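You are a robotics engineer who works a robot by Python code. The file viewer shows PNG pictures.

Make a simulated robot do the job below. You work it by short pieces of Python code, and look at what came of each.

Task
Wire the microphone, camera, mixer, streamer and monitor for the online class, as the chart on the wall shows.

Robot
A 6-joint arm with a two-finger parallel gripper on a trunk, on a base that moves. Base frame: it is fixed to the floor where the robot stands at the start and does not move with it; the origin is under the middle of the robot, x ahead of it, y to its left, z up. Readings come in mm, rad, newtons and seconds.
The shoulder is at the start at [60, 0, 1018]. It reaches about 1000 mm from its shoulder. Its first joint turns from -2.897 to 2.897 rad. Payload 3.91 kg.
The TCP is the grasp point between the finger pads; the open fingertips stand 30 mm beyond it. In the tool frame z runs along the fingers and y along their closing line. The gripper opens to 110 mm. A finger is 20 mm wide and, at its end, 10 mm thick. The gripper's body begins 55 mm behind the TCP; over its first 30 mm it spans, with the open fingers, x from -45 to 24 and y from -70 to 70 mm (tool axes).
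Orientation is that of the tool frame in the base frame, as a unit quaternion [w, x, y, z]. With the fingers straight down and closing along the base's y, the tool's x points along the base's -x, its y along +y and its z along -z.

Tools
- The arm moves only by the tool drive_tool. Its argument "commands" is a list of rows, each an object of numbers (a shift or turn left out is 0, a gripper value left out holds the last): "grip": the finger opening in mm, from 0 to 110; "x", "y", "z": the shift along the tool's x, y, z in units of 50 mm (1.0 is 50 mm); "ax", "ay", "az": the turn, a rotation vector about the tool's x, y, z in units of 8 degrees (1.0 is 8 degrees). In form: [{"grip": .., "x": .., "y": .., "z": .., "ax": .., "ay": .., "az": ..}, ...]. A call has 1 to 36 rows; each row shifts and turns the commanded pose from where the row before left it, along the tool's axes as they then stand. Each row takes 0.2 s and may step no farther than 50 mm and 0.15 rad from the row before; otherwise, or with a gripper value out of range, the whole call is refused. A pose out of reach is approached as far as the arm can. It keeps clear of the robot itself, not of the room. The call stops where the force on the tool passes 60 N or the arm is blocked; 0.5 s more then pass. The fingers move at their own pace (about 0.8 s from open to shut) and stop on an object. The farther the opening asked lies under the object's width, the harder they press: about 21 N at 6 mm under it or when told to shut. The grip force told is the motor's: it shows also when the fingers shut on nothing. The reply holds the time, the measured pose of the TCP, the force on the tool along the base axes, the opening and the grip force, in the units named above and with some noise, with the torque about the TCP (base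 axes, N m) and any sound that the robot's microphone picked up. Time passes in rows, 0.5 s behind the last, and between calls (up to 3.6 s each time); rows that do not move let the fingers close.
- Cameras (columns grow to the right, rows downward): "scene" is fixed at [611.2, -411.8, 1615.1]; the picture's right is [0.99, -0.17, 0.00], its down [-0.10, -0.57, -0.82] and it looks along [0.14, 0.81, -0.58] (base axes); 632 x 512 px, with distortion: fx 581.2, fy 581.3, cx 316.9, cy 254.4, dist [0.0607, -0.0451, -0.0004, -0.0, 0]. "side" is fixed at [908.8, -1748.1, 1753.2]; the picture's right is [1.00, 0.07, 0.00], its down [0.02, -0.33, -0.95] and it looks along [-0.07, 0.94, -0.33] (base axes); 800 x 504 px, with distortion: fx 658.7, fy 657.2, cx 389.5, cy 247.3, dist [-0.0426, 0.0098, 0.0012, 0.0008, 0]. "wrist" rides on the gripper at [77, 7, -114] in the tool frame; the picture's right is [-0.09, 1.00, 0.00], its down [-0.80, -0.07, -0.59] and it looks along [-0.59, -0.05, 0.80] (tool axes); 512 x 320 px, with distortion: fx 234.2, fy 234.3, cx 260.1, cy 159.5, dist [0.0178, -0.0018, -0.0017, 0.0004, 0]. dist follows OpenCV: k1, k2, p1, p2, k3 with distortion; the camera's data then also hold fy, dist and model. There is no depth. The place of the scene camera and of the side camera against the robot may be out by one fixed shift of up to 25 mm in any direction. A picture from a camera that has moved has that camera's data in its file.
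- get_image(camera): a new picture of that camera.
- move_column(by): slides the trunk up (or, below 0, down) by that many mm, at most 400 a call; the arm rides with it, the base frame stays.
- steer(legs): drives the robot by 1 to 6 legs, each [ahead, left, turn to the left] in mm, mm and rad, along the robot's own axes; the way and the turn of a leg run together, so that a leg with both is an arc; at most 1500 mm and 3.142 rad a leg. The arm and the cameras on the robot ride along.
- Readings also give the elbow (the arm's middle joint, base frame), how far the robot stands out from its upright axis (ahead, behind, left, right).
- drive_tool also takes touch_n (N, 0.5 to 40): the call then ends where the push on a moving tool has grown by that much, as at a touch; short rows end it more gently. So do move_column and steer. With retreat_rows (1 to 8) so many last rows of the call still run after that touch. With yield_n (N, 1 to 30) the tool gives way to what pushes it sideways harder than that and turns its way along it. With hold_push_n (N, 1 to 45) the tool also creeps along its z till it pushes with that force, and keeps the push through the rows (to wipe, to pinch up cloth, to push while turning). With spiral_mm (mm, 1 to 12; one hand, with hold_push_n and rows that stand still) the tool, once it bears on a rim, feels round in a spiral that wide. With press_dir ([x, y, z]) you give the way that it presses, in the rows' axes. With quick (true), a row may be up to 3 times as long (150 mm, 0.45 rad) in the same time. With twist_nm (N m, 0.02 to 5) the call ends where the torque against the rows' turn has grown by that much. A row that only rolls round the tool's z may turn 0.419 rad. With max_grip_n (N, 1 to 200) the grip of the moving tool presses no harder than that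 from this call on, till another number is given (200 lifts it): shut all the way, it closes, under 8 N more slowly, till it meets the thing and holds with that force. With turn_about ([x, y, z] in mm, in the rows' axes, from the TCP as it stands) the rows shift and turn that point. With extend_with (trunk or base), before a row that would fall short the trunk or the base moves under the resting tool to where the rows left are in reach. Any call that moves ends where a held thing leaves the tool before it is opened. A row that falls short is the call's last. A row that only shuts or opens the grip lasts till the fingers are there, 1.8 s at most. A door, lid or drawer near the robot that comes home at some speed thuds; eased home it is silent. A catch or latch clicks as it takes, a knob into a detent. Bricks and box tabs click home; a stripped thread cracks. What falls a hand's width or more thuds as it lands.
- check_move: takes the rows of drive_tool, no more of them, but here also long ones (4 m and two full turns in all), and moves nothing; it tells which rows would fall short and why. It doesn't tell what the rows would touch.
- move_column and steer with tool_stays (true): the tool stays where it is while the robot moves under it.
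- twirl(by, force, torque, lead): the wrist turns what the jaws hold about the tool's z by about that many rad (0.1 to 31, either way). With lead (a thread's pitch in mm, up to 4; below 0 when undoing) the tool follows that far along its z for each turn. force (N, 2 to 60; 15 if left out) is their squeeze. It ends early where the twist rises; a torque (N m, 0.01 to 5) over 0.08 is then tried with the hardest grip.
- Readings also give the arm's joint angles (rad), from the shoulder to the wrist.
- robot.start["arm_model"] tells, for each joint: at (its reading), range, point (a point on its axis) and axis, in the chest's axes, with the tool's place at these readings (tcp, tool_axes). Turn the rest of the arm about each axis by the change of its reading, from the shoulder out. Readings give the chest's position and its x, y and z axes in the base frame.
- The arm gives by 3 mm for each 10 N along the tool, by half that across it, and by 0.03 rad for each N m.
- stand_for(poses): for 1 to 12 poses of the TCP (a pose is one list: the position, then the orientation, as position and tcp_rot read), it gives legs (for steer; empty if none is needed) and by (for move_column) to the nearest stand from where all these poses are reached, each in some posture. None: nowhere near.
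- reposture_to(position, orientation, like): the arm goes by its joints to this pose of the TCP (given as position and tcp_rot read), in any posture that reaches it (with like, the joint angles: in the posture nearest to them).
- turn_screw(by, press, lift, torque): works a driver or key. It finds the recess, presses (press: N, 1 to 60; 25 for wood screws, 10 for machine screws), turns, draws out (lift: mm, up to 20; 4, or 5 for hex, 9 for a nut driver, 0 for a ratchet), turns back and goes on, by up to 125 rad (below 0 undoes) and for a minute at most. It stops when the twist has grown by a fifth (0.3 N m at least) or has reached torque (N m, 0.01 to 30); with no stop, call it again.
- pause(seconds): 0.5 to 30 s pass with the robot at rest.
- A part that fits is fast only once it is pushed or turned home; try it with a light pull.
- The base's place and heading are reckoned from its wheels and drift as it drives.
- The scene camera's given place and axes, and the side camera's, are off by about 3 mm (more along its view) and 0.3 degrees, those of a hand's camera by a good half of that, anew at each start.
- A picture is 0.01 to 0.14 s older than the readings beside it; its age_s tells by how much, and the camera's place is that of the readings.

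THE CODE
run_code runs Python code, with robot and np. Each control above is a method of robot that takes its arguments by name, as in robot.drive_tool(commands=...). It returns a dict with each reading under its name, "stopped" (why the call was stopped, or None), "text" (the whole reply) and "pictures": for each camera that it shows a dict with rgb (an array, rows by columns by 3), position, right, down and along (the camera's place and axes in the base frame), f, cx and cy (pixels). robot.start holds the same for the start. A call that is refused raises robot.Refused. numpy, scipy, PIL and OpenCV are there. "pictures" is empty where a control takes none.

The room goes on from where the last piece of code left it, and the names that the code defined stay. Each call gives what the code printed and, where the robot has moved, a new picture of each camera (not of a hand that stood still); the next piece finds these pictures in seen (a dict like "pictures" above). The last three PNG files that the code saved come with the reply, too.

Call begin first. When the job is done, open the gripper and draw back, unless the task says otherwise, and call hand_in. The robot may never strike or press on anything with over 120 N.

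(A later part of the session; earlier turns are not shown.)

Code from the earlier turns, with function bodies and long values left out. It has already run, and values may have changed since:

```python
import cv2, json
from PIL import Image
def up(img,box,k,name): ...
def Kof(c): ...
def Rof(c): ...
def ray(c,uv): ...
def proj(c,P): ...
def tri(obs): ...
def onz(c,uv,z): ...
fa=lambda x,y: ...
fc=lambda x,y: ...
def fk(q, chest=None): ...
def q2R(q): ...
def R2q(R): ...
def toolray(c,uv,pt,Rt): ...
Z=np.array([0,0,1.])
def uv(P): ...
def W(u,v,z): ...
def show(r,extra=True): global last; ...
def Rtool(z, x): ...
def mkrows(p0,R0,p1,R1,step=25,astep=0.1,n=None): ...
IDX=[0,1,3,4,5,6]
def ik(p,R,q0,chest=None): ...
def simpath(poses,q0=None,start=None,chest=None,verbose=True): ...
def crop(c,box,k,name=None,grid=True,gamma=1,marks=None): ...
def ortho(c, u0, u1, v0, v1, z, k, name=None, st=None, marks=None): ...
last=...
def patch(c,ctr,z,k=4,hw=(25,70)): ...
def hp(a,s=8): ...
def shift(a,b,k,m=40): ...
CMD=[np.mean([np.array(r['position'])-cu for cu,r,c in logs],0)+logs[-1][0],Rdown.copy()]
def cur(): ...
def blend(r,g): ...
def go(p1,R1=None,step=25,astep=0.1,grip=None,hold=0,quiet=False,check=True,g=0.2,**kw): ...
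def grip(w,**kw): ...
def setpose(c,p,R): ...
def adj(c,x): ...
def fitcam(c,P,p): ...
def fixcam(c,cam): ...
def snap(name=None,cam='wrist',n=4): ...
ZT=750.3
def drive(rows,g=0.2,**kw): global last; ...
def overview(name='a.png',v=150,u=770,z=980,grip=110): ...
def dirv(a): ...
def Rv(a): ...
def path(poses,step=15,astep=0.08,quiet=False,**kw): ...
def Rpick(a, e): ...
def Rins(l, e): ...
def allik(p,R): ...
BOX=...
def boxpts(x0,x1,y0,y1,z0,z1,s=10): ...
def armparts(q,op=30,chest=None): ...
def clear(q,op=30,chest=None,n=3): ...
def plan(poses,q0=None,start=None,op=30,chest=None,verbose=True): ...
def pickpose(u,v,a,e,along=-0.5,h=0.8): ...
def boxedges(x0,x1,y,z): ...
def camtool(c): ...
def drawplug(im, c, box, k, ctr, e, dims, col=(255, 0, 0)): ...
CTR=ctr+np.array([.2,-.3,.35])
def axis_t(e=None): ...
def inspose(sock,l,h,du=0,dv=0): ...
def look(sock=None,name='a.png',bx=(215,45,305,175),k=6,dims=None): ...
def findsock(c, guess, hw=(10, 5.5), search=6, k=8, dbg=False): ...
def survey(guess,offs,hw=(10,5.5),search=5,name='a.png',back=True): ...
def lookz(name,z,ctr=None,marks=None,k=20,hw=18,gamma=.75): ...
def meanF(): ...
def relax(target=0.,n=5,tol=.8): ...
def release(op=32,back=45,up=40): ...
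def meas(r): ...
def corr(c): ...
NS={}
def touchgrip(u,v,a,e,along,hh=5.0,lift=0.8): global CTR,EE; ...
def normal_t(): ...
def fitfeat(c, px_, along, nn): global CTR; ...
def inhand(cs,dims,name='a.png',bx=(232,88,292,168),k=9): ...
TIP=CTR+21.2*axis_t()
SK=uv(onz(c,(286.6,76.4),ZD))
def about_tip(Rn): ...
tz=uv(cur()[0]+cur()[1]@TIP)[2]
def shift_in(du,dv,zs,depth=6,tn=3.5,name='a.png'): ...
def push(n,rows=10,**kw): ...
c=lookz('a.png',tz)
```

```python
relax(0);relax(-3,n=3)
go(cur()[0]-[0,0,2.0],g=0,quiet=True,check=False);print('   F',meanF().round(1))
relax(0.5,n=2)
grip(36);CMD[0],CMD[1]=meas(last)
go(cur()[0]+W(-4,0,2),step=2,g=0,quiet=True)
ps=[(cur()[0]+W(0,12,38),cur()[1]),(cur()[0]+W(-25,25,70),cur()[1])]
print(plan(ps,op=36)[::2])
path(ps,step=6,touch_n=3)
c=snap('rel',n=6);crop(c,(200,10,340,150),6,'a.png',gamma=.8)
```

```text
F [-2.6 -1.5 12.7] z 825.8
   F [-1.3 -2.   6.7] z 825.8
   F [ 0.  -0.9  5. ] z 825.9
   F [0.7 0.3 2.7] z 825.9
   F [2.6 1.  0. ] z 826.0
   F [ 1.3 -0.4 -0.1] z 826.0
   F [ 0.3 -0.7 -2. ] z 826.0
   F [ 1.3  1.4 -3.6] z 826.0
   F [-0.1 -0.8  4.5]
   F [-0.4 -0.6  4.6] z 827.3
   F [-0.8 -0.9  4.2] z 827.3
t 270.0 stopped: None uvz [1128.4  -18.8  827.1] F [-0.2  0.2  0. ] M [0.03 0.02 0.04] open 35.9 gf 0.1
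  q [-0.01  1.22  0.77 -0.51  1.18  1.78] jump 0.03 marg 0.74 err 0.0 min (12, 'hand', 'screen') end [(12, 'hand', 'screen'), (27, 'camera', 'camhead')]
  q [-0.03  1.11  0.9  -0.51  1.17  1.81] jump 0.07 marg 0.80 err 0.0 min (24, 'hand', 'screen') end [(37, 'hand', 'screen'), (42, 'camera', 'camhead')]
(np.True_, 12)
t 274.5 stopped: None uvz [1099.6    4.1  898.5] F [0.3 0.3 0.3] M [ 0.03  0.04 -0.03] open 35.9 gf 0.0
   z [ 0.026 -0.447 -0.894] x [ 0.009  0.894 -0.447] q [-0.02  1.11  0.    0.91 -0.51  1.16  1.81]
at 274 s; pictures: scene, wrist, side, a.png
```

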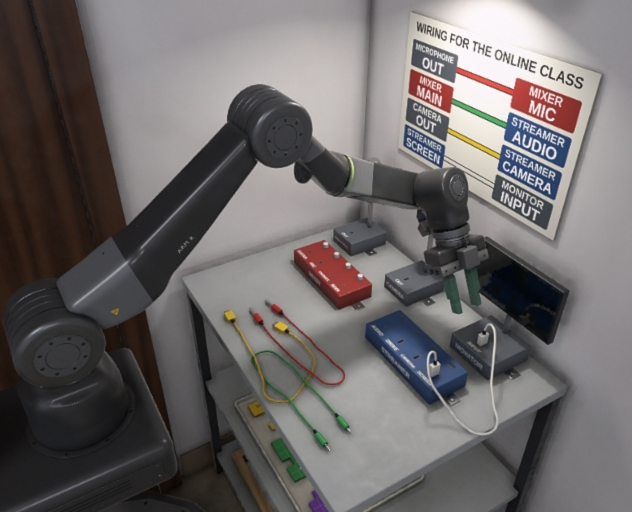

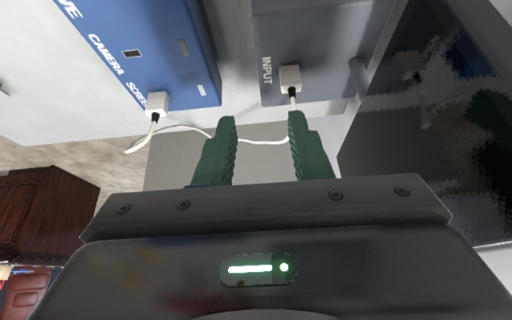

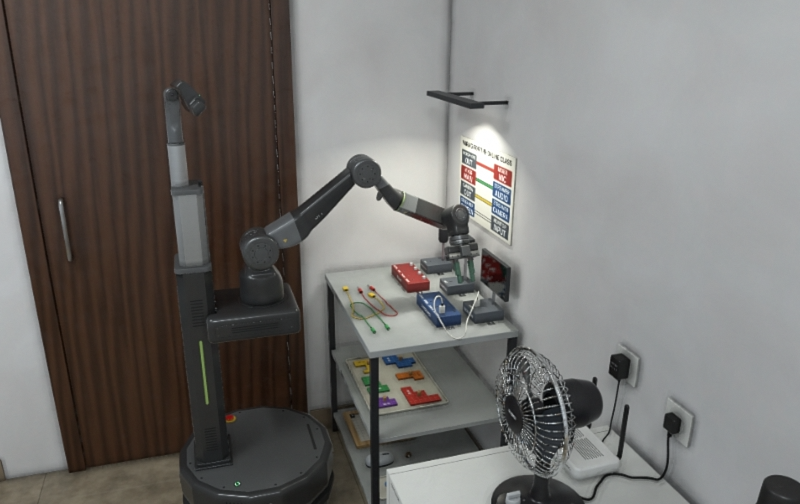

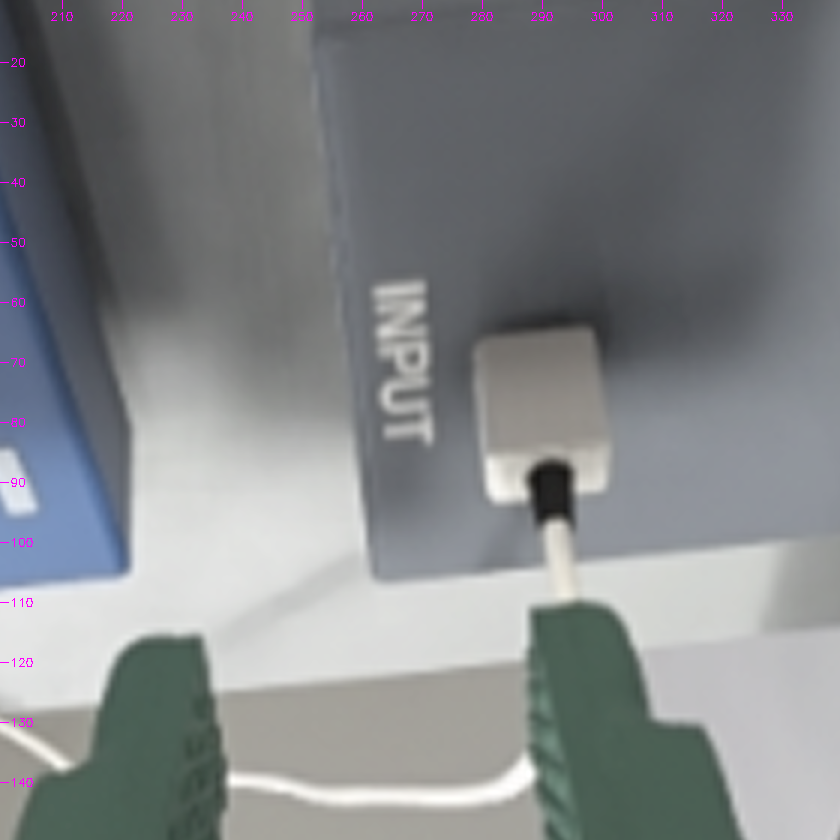

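```python
BOX['screen']=(1179,1206,-136,64,838,965);BOX['wplug1']=(975,1005,-110,-45,791,880);BOX['wplug2']=(1115,1140,-100,-30,791,880)
ps=[(W(950,60,950),Rv(-90)),(W(800,265,840),Rv(-90))]
print(plan(ps)[::2]);path(ps,step=25,astep=.12)
c=snap('r1a');ortho(c,760,880,230,350,ZT+7,7,'a.png')
TIP=np.array([-6,0,28])+38.5*axis_t(30);EE=30
pp,Rp=pickpose(795,286,90,30,1)
ps=[(pp+[0,0,45],Rp),(pp,Rp),(pp+W(0,-10,120),Rp),(W(880,280,930),Rv(-90)),(W(920,320,930),Rv(0)),inspose(NS['MIC'],180,40),inspose(NS['MIC'],180,-25)]
print(plan(ps)[::2])
for l in (150,180,200,220,240,270):
    for sk in ('MIC','MOUT'):
        for q in allik(*inspose(NS[sk],l,-24)):
            if q[5]>0: print(sk,l,q[IDX].round(2),clear(q,30,n=4))
```

```text
q [0.02 0.73 1.35 0.   1.07 1.55] jump 0.08 marg 0.87 err 0.0 min (46, 'fingers', 'wplug2') end [(117, 'fingers', 'wplug1'), (149, 'hand', 'wplug1')]
  q [-0.48  0.72  1.84 -0.    0.58  2.05] jump 0.06 marg 0.82 err 0.0 min (90, 'fingers', 'table') end [(90, 'fingers', 'table'), (134, 'fingers', 'mixer')]
(np.True_, 46)
t 279.5 stopped: None uvz [801.1 267.3 840.4] F [ 0.5 -0.5  0. ] M [-0.04  0.03  0.01] open 35.9 gf 0.1
   z [ 0.002 -0.003 -1.   ] x [-0.001  1.    -0.003] q [-0.48  0.73  0.    1.83 -0.    0.59  2.05]
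  q [0.08 0.99 1.7  1.26 1.14 0.49] jump 0.20 marg 0.83 err 0.0 min (60, 'fingers', 'table') end [(60, 'fingers', 'table'), (66, 'hand', 'table')]
  q [0.08 1.11 1.66 1.29 1.12 0.41] jump 0.06 marg 0.88 err 0.0 min (15, 'fingers', 'table') end [(15, 'fingers', 'table'), (21, 'hand', 'table')]
  q [0.09 0.79 1.73 1.18 1.2  0.66] jump 0.06 marg 0.81 err 0.0 min (39, 'fingers', 'table') end [(135, 'fingers', 'table'), (141, 'hand', 'table')]
  q [-0.43  0.66  1.54  0.    0.94  1.99] jump 0.14 marg 0.88 err 0.0 min (126, 'wrist', 'wallleft') end [(126, 'wrist', 'wallleft'), (137, 'camera', 'wallleft')]
  q [-0.46  0.75  1.37  0.    1.02  0.46] jump 0.10 marg 0.99 err 0.0 min (87, 'wrist', 'wallleft') end [(87, 'wrist', 'wallleft'), (100, 'forearm', 'wallleft')]
  q [-0.53  0.82  1.64 -0.87  0.33  1.31] jump 0.34 marg 1.01 err 0.0 min (76, 'wrist', 'wallleft') end [(94, 'fingers', 'mixer'), (97, 'wrist', 'wallleft')]
  q [-0.46  0.95  1.68 -1.42  0.23  1.82] jump 0.21 marg 0.97 err 0.0 min (29, 'fingers', 'mixer') end [(29, 'fingers', 'mixer'), (53, 'fingers', 'knobs')]
(np.True_, 15)
MIC 150 [-0.6   1.    1.5  -0.92  0.6   1.89] [(30, 'fingers', 'mixer'), (41, 'fingers', 'knobs'), (46, 'wrist', 'wallleft'), (51, 'forearm', 'wallleft')]
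MOUT 150 [-0.6   1.27  0.83 -0.61  0.9   1.47] [(-46, 'wrist', 'wallleft'), (-42, 'forearm', 'wallleft'), (-9, 'flange', 'wallleft'), (0, 'camera', 'wallleft')]
MIC 180 [-0.46  0.94  1.68 -1.41  0.23  1.81] [(30, 'fingers', 'mixer'), (54, 'fingers', 'knobs'), (71, 'fingers', 'table'), (77, 'hand', 'mixer')]
MOUT 180 [-0.54  1.17  1.03 -0.52  0.54  0.93] [(2, 'wrist', 'wallleft'), (12, 'forearm', 'wallleft'), (30, 'fingers', 'micbase'), (42, 'hand', 'wallleft')]
MOUT 200 [-0.49  1.15  1.02 -0.15  0.46  0.26] [(26, 'wrist', 'wallleft'), (30, 'fingers', 'micbase'), (39, 'forearm', 'wallleft'), (40, 'hand', 'mic')]
MIC 220 [-0.39  0.92  1.45  0.52  0.31 -0.77] [(30, 'fingers', 'mixer'), (38, 'fingers', 'knobs'), (71, 'fingers', 'table'), (71, 'hand', 'mixer')]
MOUT 220 [-0.42  1.15  0.93  0.26  0.57 -0.46] [(28, 'hand', 'mic'), (30, 'fingers', 'micbase'), (36, 'fingers', 'mic'), (40, 'fingers', 'micpole')]
MIC 240 [-0.31  0.95  1.34  0.69  0.56 -1.28] [(30, 'fingers', 'knobs'), (30, 'fingers', 'mixer'), (65, 'hand', 'knobs'), (71, 'fingers', 'table')]
MOUT 240 [-0.36  1.19  0.8   0.47  0.79 -0.96] [(14, 'hand', 'mic'), (24, 'fingers', 'mic'), (29, 'fingers', 'micpole'), (30, 'fingers', 'micbase')]
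MIC 270 [-0.25  1.03  1.15  0.65  0.93 -1.71] [(20, 'fingers', 'knobs'), (30, 'fingers', 'mixer'), (61, 'hand', 'knobs'), (71, 'fingers', 'table')]
MOUT 270 [-0.31  1.32  0.5   0.54  1.21 -1.43] [(0, 'hand', 'mic'), (6, 'fingers', 'mic'), (15, 'fingers', 'micpole'), (22, 'hand', 'micpole')]
at 280 s; pictures: scene, wrist, side, a.png
```

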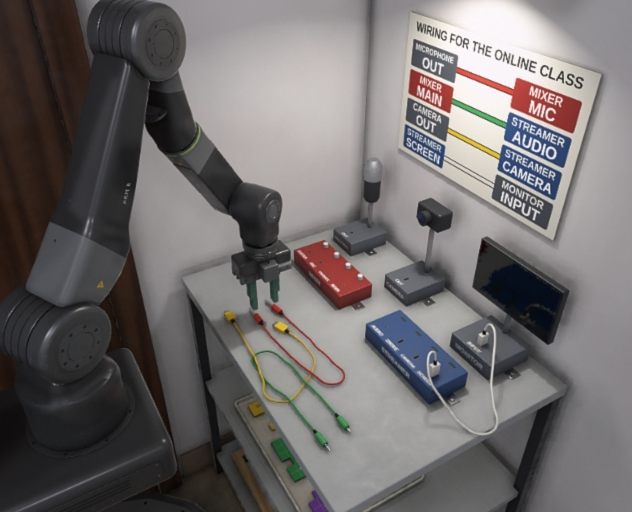

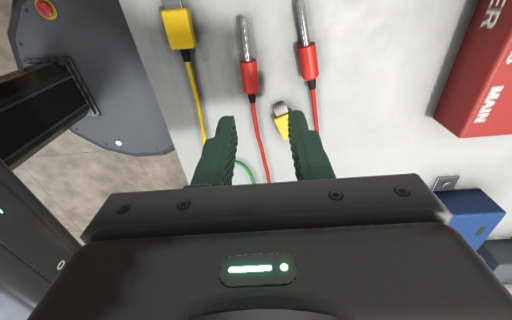

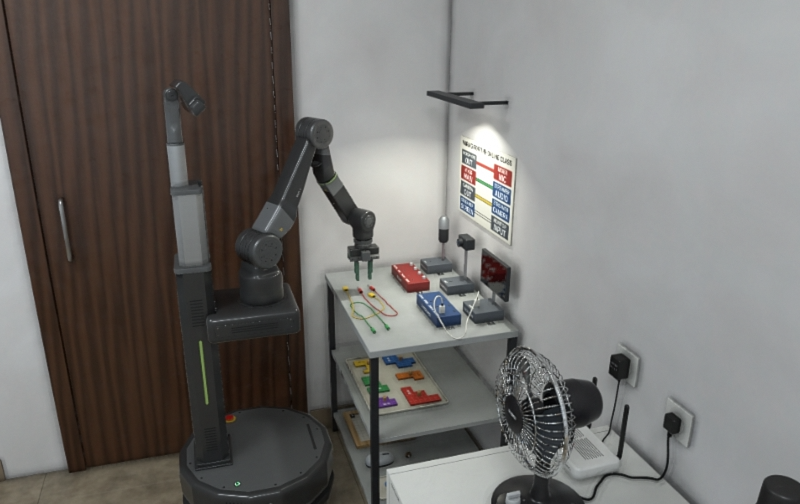

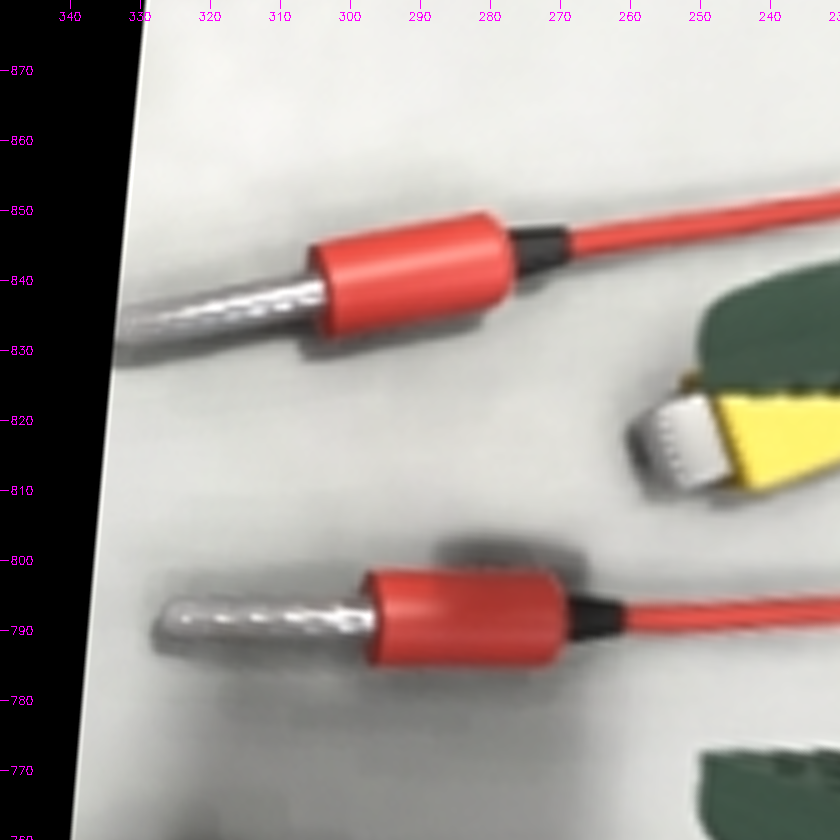

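```python
pp,Rp=pickpose(791.7,283.7,90,30,0.5)
go(pp+[0,0,55],Rp,grip=27,quiet=True)
go(pp+[0,0,12],Rp,step=6,touch_n=4)
c=snap('r1c');ortho(c,760,825,255,335,ZT+6.5,10,'a.png',marks=[(791.7,283.7)])
```

```text
t 284.9 stopped: None uvz [791.6 262.3 786.9] F [ 0.1 -0.5  0.5] M [0.04 0.02 0.02] open 27.2 gf 0.1
   z [ 0.002  0.867 -0.499] x [0.001 0.499 0.867] q [0.09 1.08 0.   1.69 1.29 1.12 0.41]
   err [-0.1 -0.9  0.1] 0.13
at 285 s; pictures: scene, wrist, side, a.png
```

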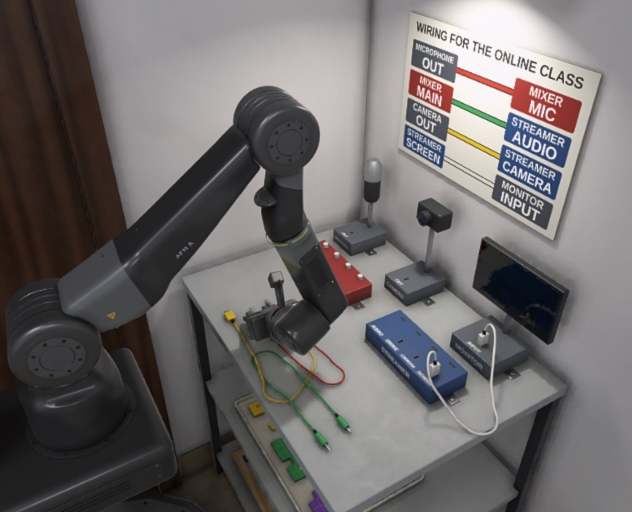

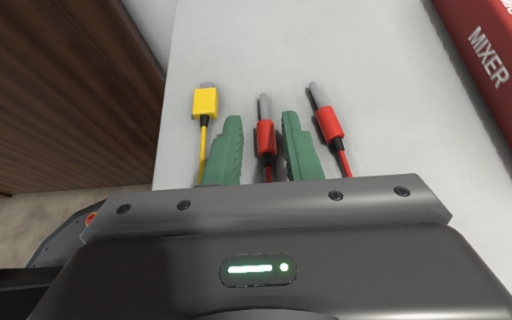

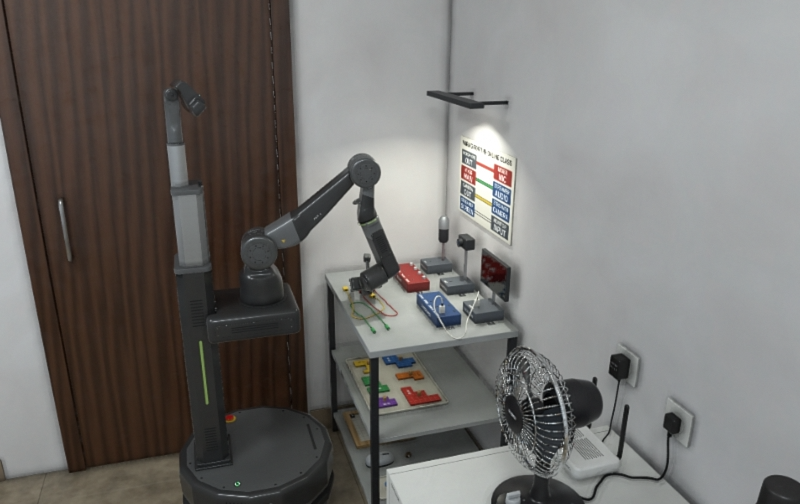

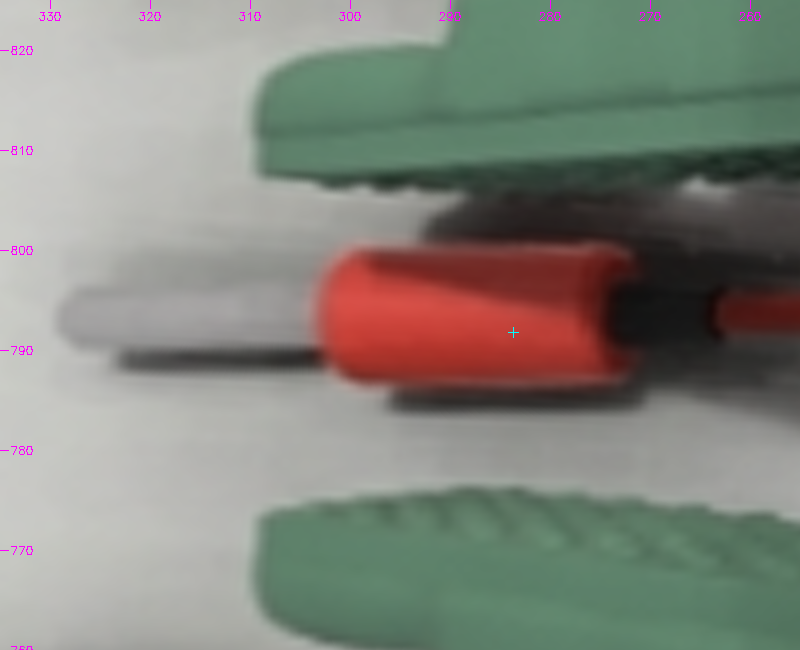

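```python
c1=touchgrip(793.5,286.2,90.3,30,0.5,hh=6.5)
go(cur()[0]+W(0,-5,35),step=8)
c2=snap('h2',n=6)
def drawplug(im,c,box,k,ctr,e,dims,col=(255,255,0)):
    e=np.radians(e);a=np.array([np.sin(e),0,np.cos(e)]);n=np.array([np.cos(e),0,-np.sin(e)]);M=np.array([a,[0,1,0],n])
    ct=camtool(c)
    def pr(P): return ((proj(ct,ctr+np.array(P)@M)-np.array(box[:2])+.5)*k-.5)*16
    for d in dims:
        if len(d)==4:
            P,E=boxedges(*d);q=pr(P)
            for i,j in E: cv2.line(im,tuple(q[i].astype(int)),tuple(q[j].astype(int)),col,1,cv2.LINE_AA,4)
        else:
            t=np.linspace(0,2*np.pi,25)
            for x in d[:2]:
                cv2.polylines(im,[pr(np.c_[np.full(25,x),d[2]*np.cos(t),d[2]*np.sin(t)]).astype(np.int32)],True,col,1,cv2.LINE_AA,4)
            for sg in (-1,1): cv2.polylines(im,[pr([[d[0],sg*d[2],0],[d[1],sg*d[2],0]]).astype(np.int32)],False,col,1,cv2.LINE_AA,4)
    return im
RD=[(-13.3,13.3,6.5),(13.3,40,3.17),(43,43.1,.3)]
inhand([c1,c2],RD,bx=(232,75,292,168),k=9)
```

```text
t 288.1 stopped: stopped in row 7: the force on the tool changed by as much as was asked; the commanded pose now lies on the row's line, as far along as the tool got uvz [792.7 266.2 773.6] F [-0.4  0.7  0.7] M [ 0.01 -0.04 -0.03] open 27.1 gf 0.1
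   z [-0.003  0.867 -0.498] x [-0.002  0.498  0.867] q [0.08 1.11 0.   1.67 1.3  1.12 0.4 ]
   err [-0.9  0.5  1.8] 0.16
corner z 749.9666622809272
t 289.5 stopped: None uvz [793.6 266.7 774.7] F [-0.6  0.2 -0.5] M [0.   0.01 0.01] open 12.5 gf 20.7
EE 29.949441859820524 CTR [-5.311  0.    26.721]
t 290.9 stopped: None uvz [792.2 260.3 809. ] F [-0.6  0.3 -0.2] M [-0.   -0.03 -0.01] open 12.5 gf 20.9
   z [-0.003  0.867 -0.498] x [-0.002  0.498  0.867] q [0.09 1.02 0.   1.7  1.26 1.14 0.46]
   err [-1.2 -0.5 -0.4] 0.12
at 291 s; pictures: scene, wrist, side, a.png
```

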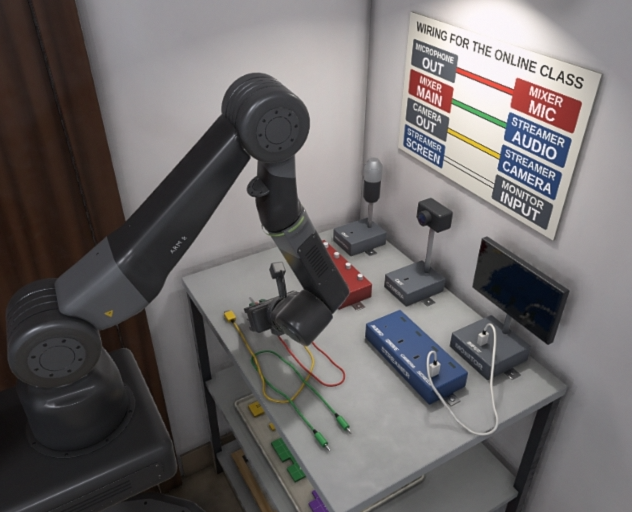

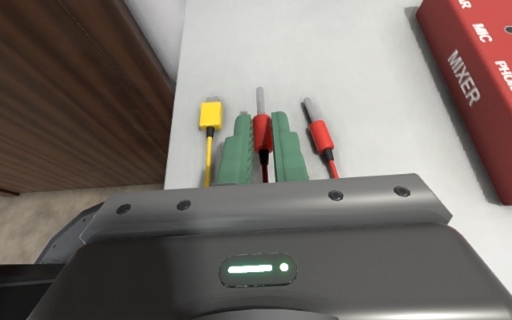

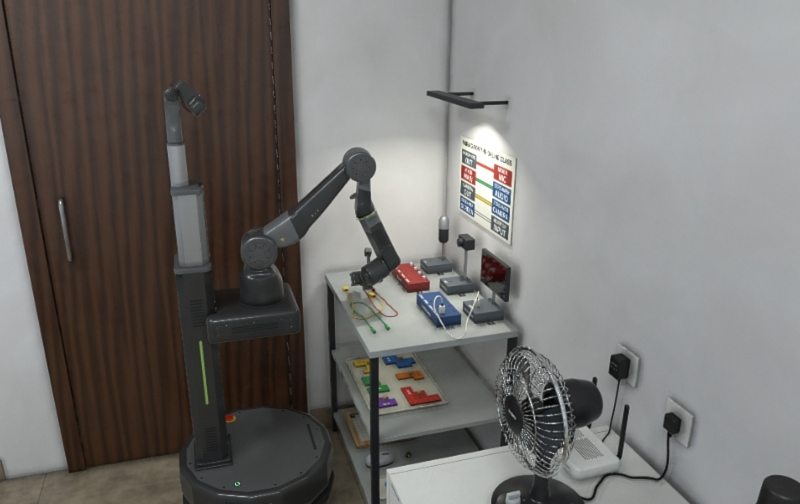

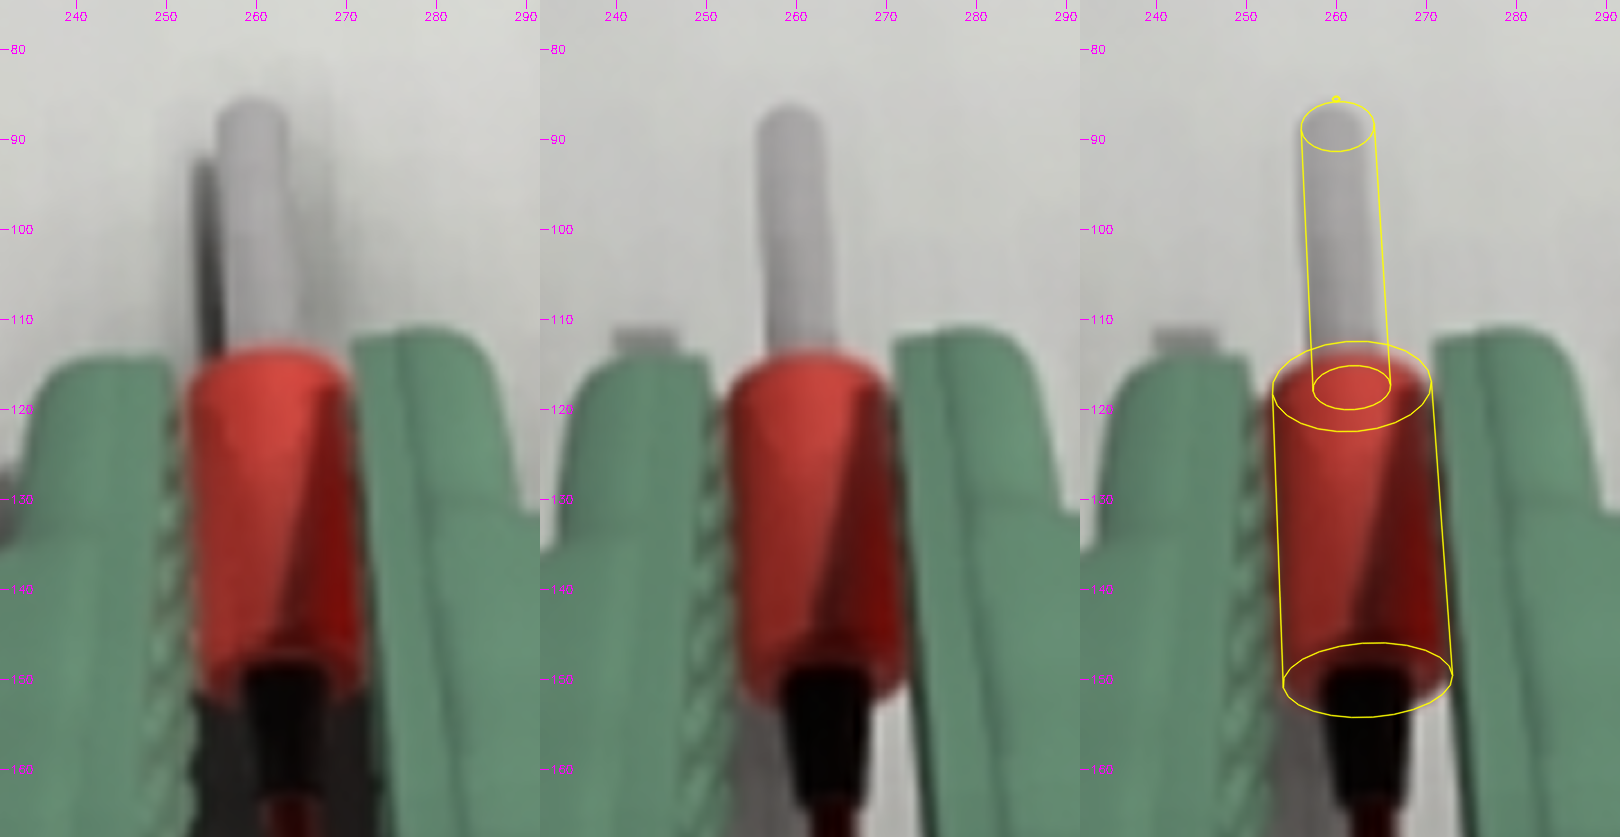

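```python
fitfeat(c2,(259.3,86.1),43,0);TIP=CTR+43*axis_t();print(TIP)
ps=[(cur()[0]+W(5,-20,100),cur()[1]),(W(880,250,950),Rv(-90)),(W(930,310,950),Rins(120,EE))]
print(plan(ps)[::2]);path(ps,step=15,astep=.09)
c=snap(cam='scene');crop(c,(200,180,460,460),3.6,'a.png')
```

```text
shift [-0.475 -0.547] CTR [-5.548 -0.547 26.309]
[15.919 -0.547 63.567]
  q [0.12 0.76 1.72 1.14 1.24 0.7 ] jump 0.05 marg 0.77 err 0.0 min (70, 'fingers', 'table') end [(150, 'fingers', 'table'), (156, 'hand', 'table')]
  q [-0.37  0.62  1.55 -0.    0.98  1.94] jump 0.13 marg 0.84 err 0.0 min (154, 'fingers', 'table') end [(154, 'wrist', 'wallleft'), (165, 'fingers', 'mixer')]
  q [-0.61  0.76  1.49 -0.62  1.03  2.02] jump 0.08 marg 0.98 err 0.0 min (41, 'wrist', 'wallleft') end [(41, 'wrist', 'wallleft'), (49, 'forearm', 'wallleft')]
(np.True_, 41)
t 297.6 stopped: None uvz [929.5 310.2 949.3] F [1.1 0.6 0.2] M [0.01 0.01 0.01] open 12.6 gf 21.3
   z [ 0.247 -0.433 -0.867] x [-0.431  0.752 -0.499] q [-0.61  0.76  0.    1.49 -0.62  1.03  2.02]
at 298 s; pictures: scene, wrist, side, a.png
```

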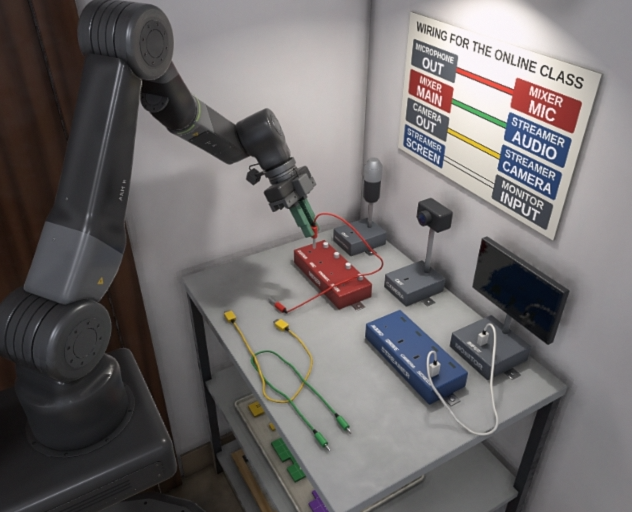

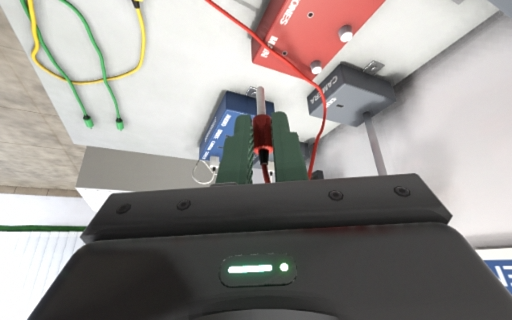

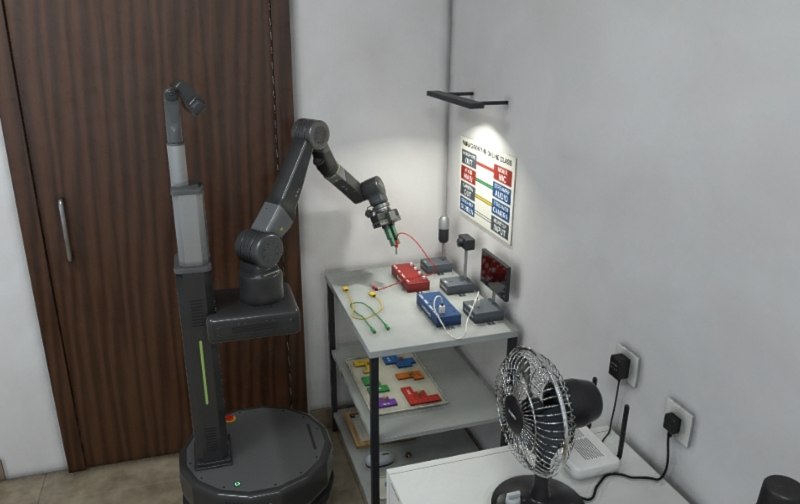

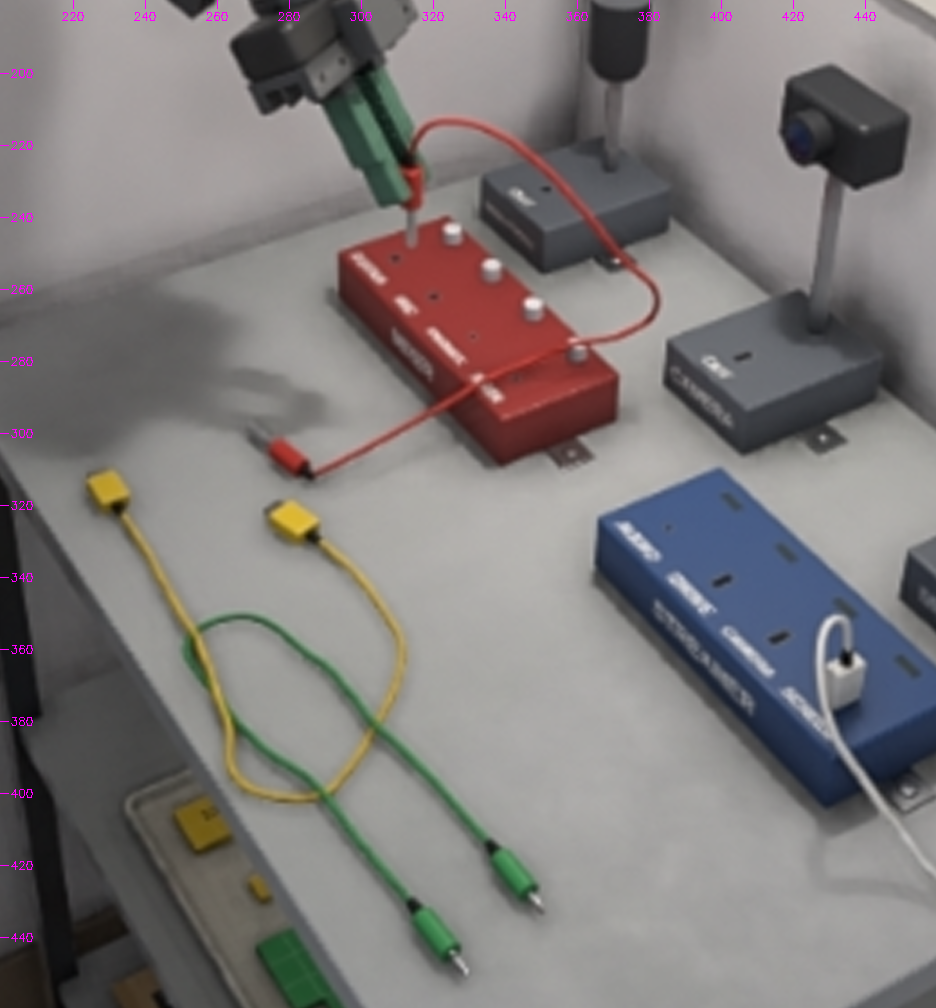

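```python
L=148;dl=dirv(L)
ps=[inspose(NS['MIC'],L,60,du=-10,dv=-15),inspose(NS['MIC'],L,12,du=-10*dl[0],dv=-10*dl[1])]
print(plan(ps)[::2]);path(ps,step=10,astep=.08)
c=look(NS['MIC'],dims=RD,bx=(215,35,305,170))
```

```text
q [-0.61  0.83  1.51 -0.76  0.73  1.72] jump 0.06 marg 1.04 err 0.0 min (40, 'wrist', 'wallleft') end [(43, 'wrist', 'wallleft'), (50, 'forearm', 'wallleft')]
  q [-0.6   0.94  1.46 -0.81  0.68  1.78] jump 0.04 marg 1.12 err 0.0 min (38, 'wrist', 'wallleft') end [(38, 'wrist', 'wallleft'), (44, 'forearm', 'wallleft')]
(np.True_, 38)
t 300.7 stopped: None uvz [985.6 361.5 866.3] F [-0.3  0.3 -0.7] M [ 0.01 -0.01  0.01] open 12.6 gf 20.6
   z [ 0.424 -0.266 -0.866] x [-0.734  0.459 -0.501] q [-0.6   0.94  0.    1.46 -0.81  0.68  1.78]
at 301 s; pictures: scene, wrist, side, a.png
```

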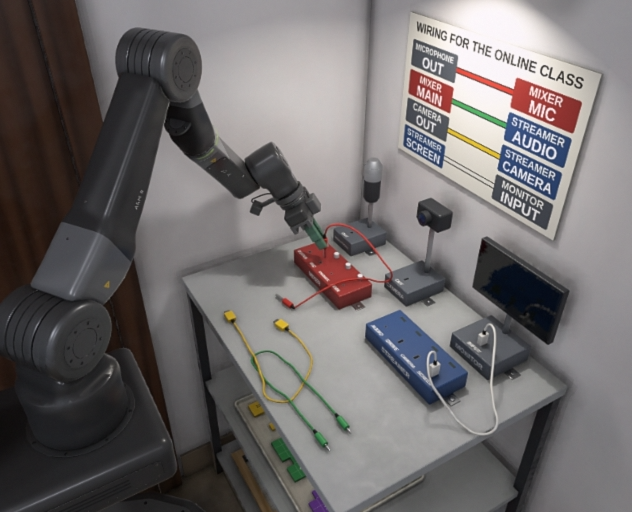

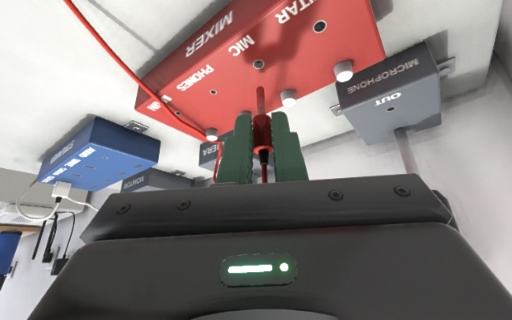

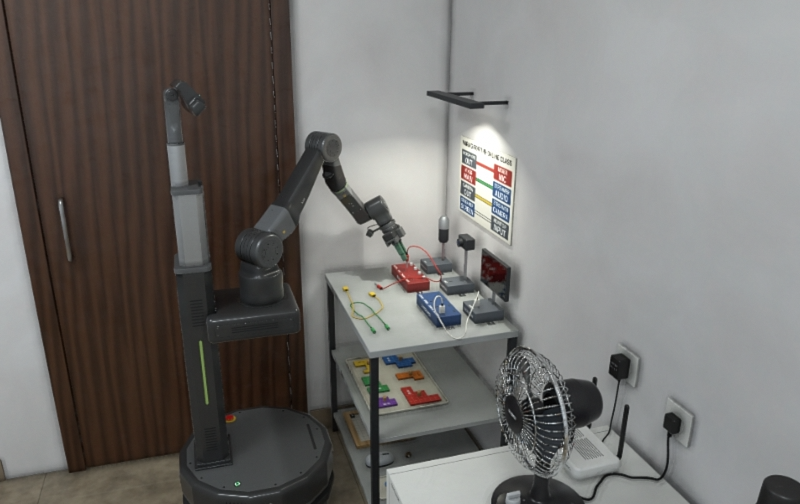

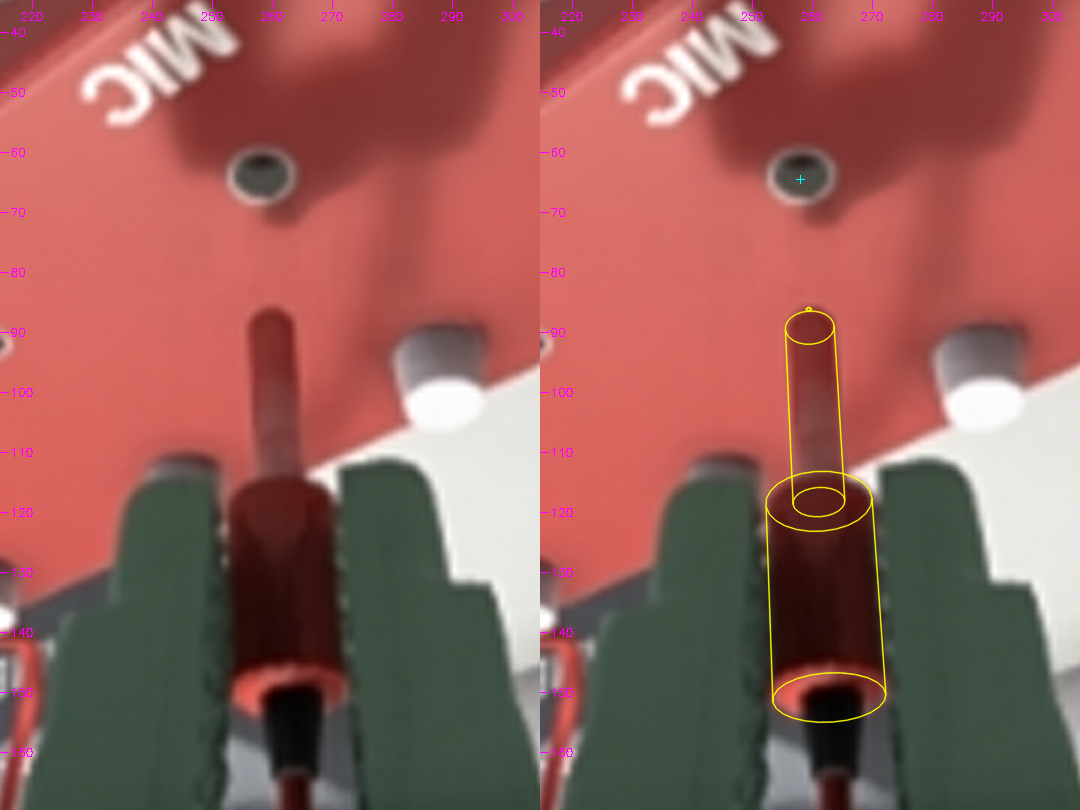

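```python
TIP=CTR+41.6*axis_t()+[0,.3,0]
def lookz(name,z,ctr=None,marks=None,k=20,hw=18,gamma=.75,row=85):
    c=snap('t1',n=8);setpose(c,*cur());t=uv(cur()[0]+cur()[1]@TIP)
    if ctr is None: ctr=t
    im=ortho(c,ctr[0]-hw,ctr[0]+hw,ctr[1]-hw,ctr[1]+hw,z,k,marks=[t] if marks is None else marks)
    im=(255*(im/255.)**gamma).astype(np.uint8)
    b=crop(c,(235,row,235+51,row+51),im.shape[0]/51,gamma=gamma,marks=proj(c,[W(t[0],t[1],z)]))
    n=min(b.shape[0],im.shape[0])
    Image.fromarray(np.hstack([im[:n],b[:n]])).save(name);print('tip',t.round(2));return c
r=go(cur()[0]-[0,0,18],step=1,touch_n=2,g=0)
tz=uv(cur()[0]+cur()[1]@TIP)[2]
c=lookz('a.png',tz,row=58)
print(findsock(c,(NS['MIC'][0],NS['MIC'][1],tz),hw=(5,5),search=3)[1:3])
```

```text
t 304.8 stopped: stopped in row 15: the force on the tool changed by as much as was asked; the commanded pose now lies on the row's line, as far along as the tool got uvz [985.3 361.  852.8] F [0.3 0.4 0.6] M [-0.04 -0.01 -0.01] open 12.6 gf 21.3
   z [ 0.424 -0.266 -0.866] x [-0.734  0.459 -0.501] q [-0.6   0.96  0.    1.47 -0.84  0.66  1.82]
   err [-0.6 -0.8  4.7] 0.1
tip [1001.06  352.05  791.18]
(array([991.735, 358.176, 791.18 ]), 0.94057297706604)
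at 305 s; pictures: scene, wrist, side, a.png
```

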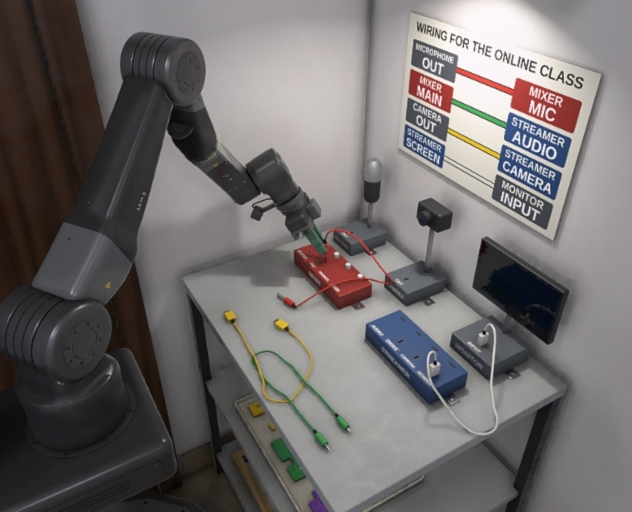

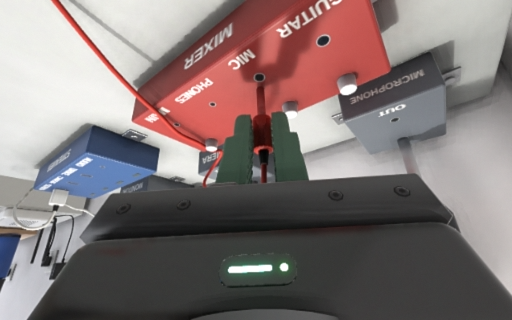

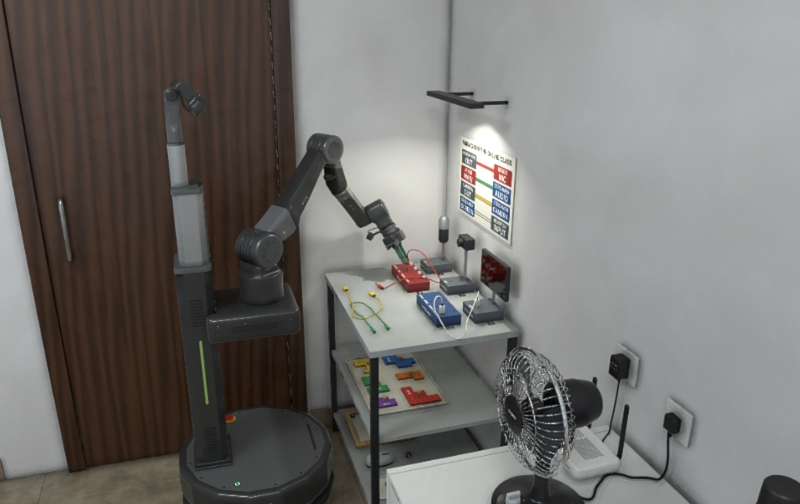

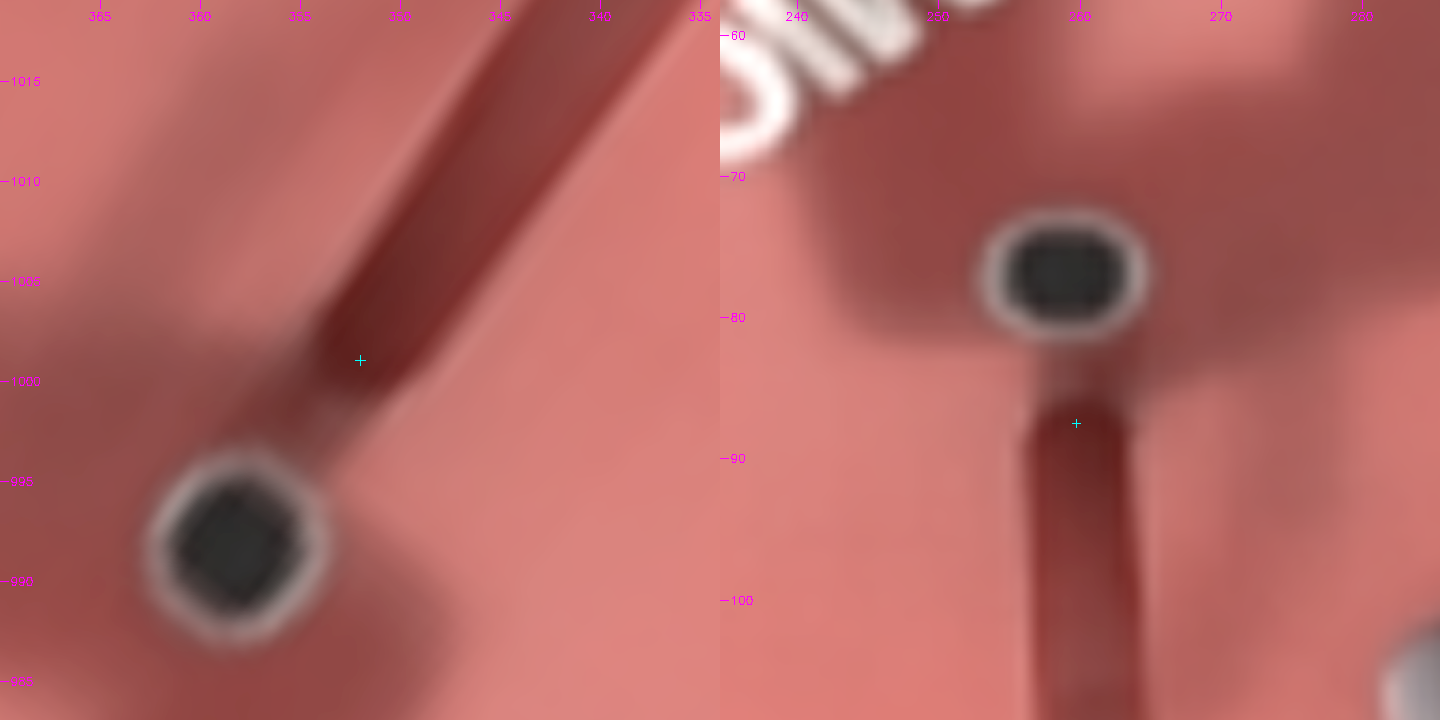

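```python
def shift_in(du,dv,zs,depth=6,tn=3.5,name='a.png',row=85):
    go(cur()[0]+[0,0,3],g=0,quiet=True)
    go(cur()[0]+W(du,dv,0),step=3,g=0,quiet=True)
    r=go(cur()[0]-[0,0,3+depth],step=0.7,touch_n=tn,g=0)
    return lookz(name,zs,row=row)
c=shift_in(-9.6,6.4,tz,depth=8,row=70)
```

```text
t 309.9 stopped: None uvz [977.5 368.8 845.3] F [-0.9  0.7  0.2] M [ 0.02  0.03 -0.01] open 12.6 gf 20.5
   z [ 0.424 -0.265 -0.866] x [-0.735  0.458 -0.5  ] q [-0.61  0.97  0.    1.48 -0.86  0.65  1.86]
   err [1.1 0.6 0.5] 0.1
tip [991.46 358.45 783.18]
at 310 s; pictures: scene, wrist, side, a.png
```

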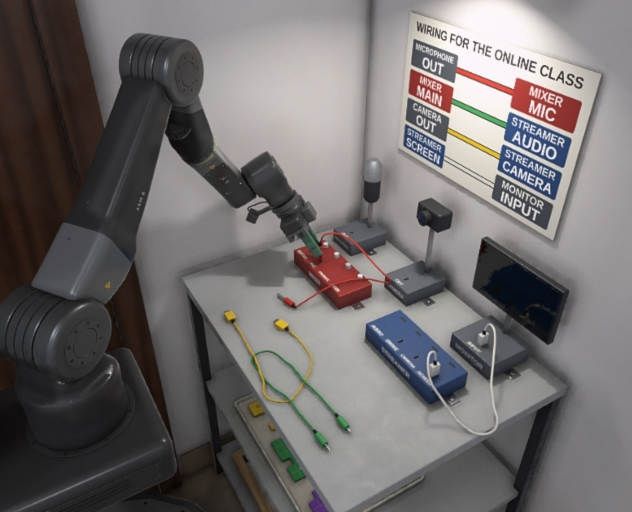

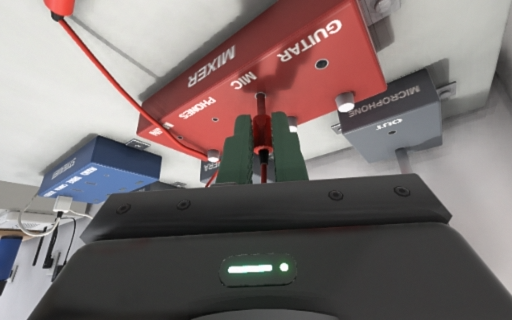

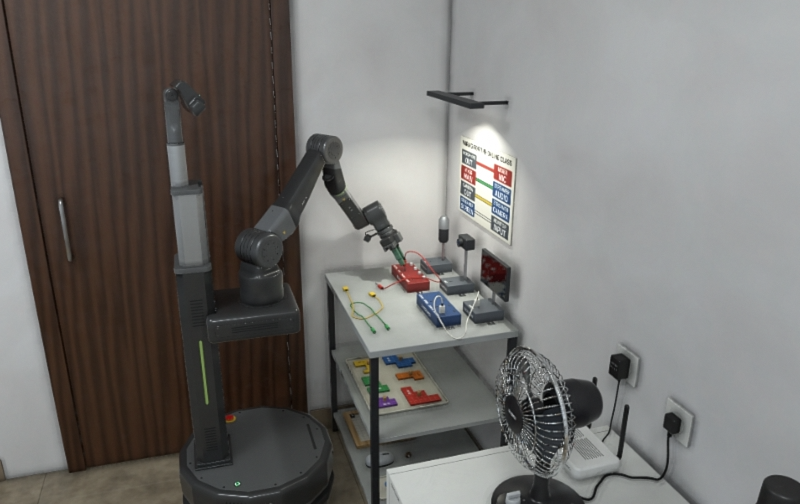

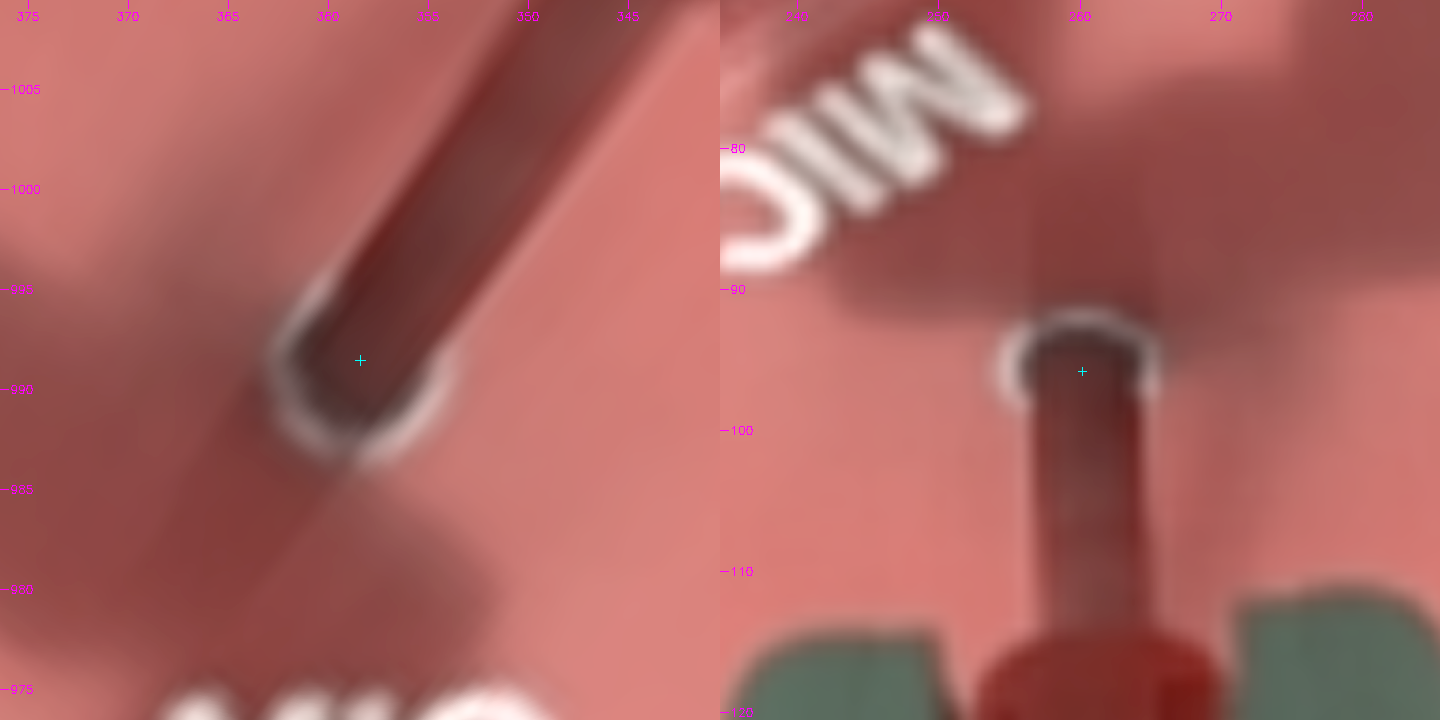

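```python
r=go(cur()[0]-[0,0,20],step=1.5,touch_n=4,g=0);print('tip',uv(cur()[0]+cur()[1]@TIP))
r=push(12,14)
c=lookz('a.png',tz,row=85)
```

```text
t 311.5 stopped: stopped in row 5: the force on the tool changed by as much as was asked; the commanded pose now lies on the row's line, as far along as the tool got uvz [977.1 367.3 840.3] F [-0.3 -0.2 -1.5] M [-0.04  0.05 -0.03] open 12.6 gf 20.8
   z [ 0.423 -0.264 -0.867] x [-0.736  0.458 -0.499] q [-0.61  0.98  0.    1.48 -0.86  0.65  1.87]
   err [ 0.8 -0.9 15.5] 0.1
tip [991.457 358.446 778.68 ]
t 314.4 stopped: None uvz [977.2 368.  831. ] F [-0.7 -1.1  7.7] M [-0.15  0.04 -0.04] open 12.6 gf 21.7
   tip [992.5 358.  769.5] meanF [-1.07, -1.94, 8.35] | 
tip [992.53 358.03 769.48]
at 314 s; pictures: scene, wrist, side, a.png
```

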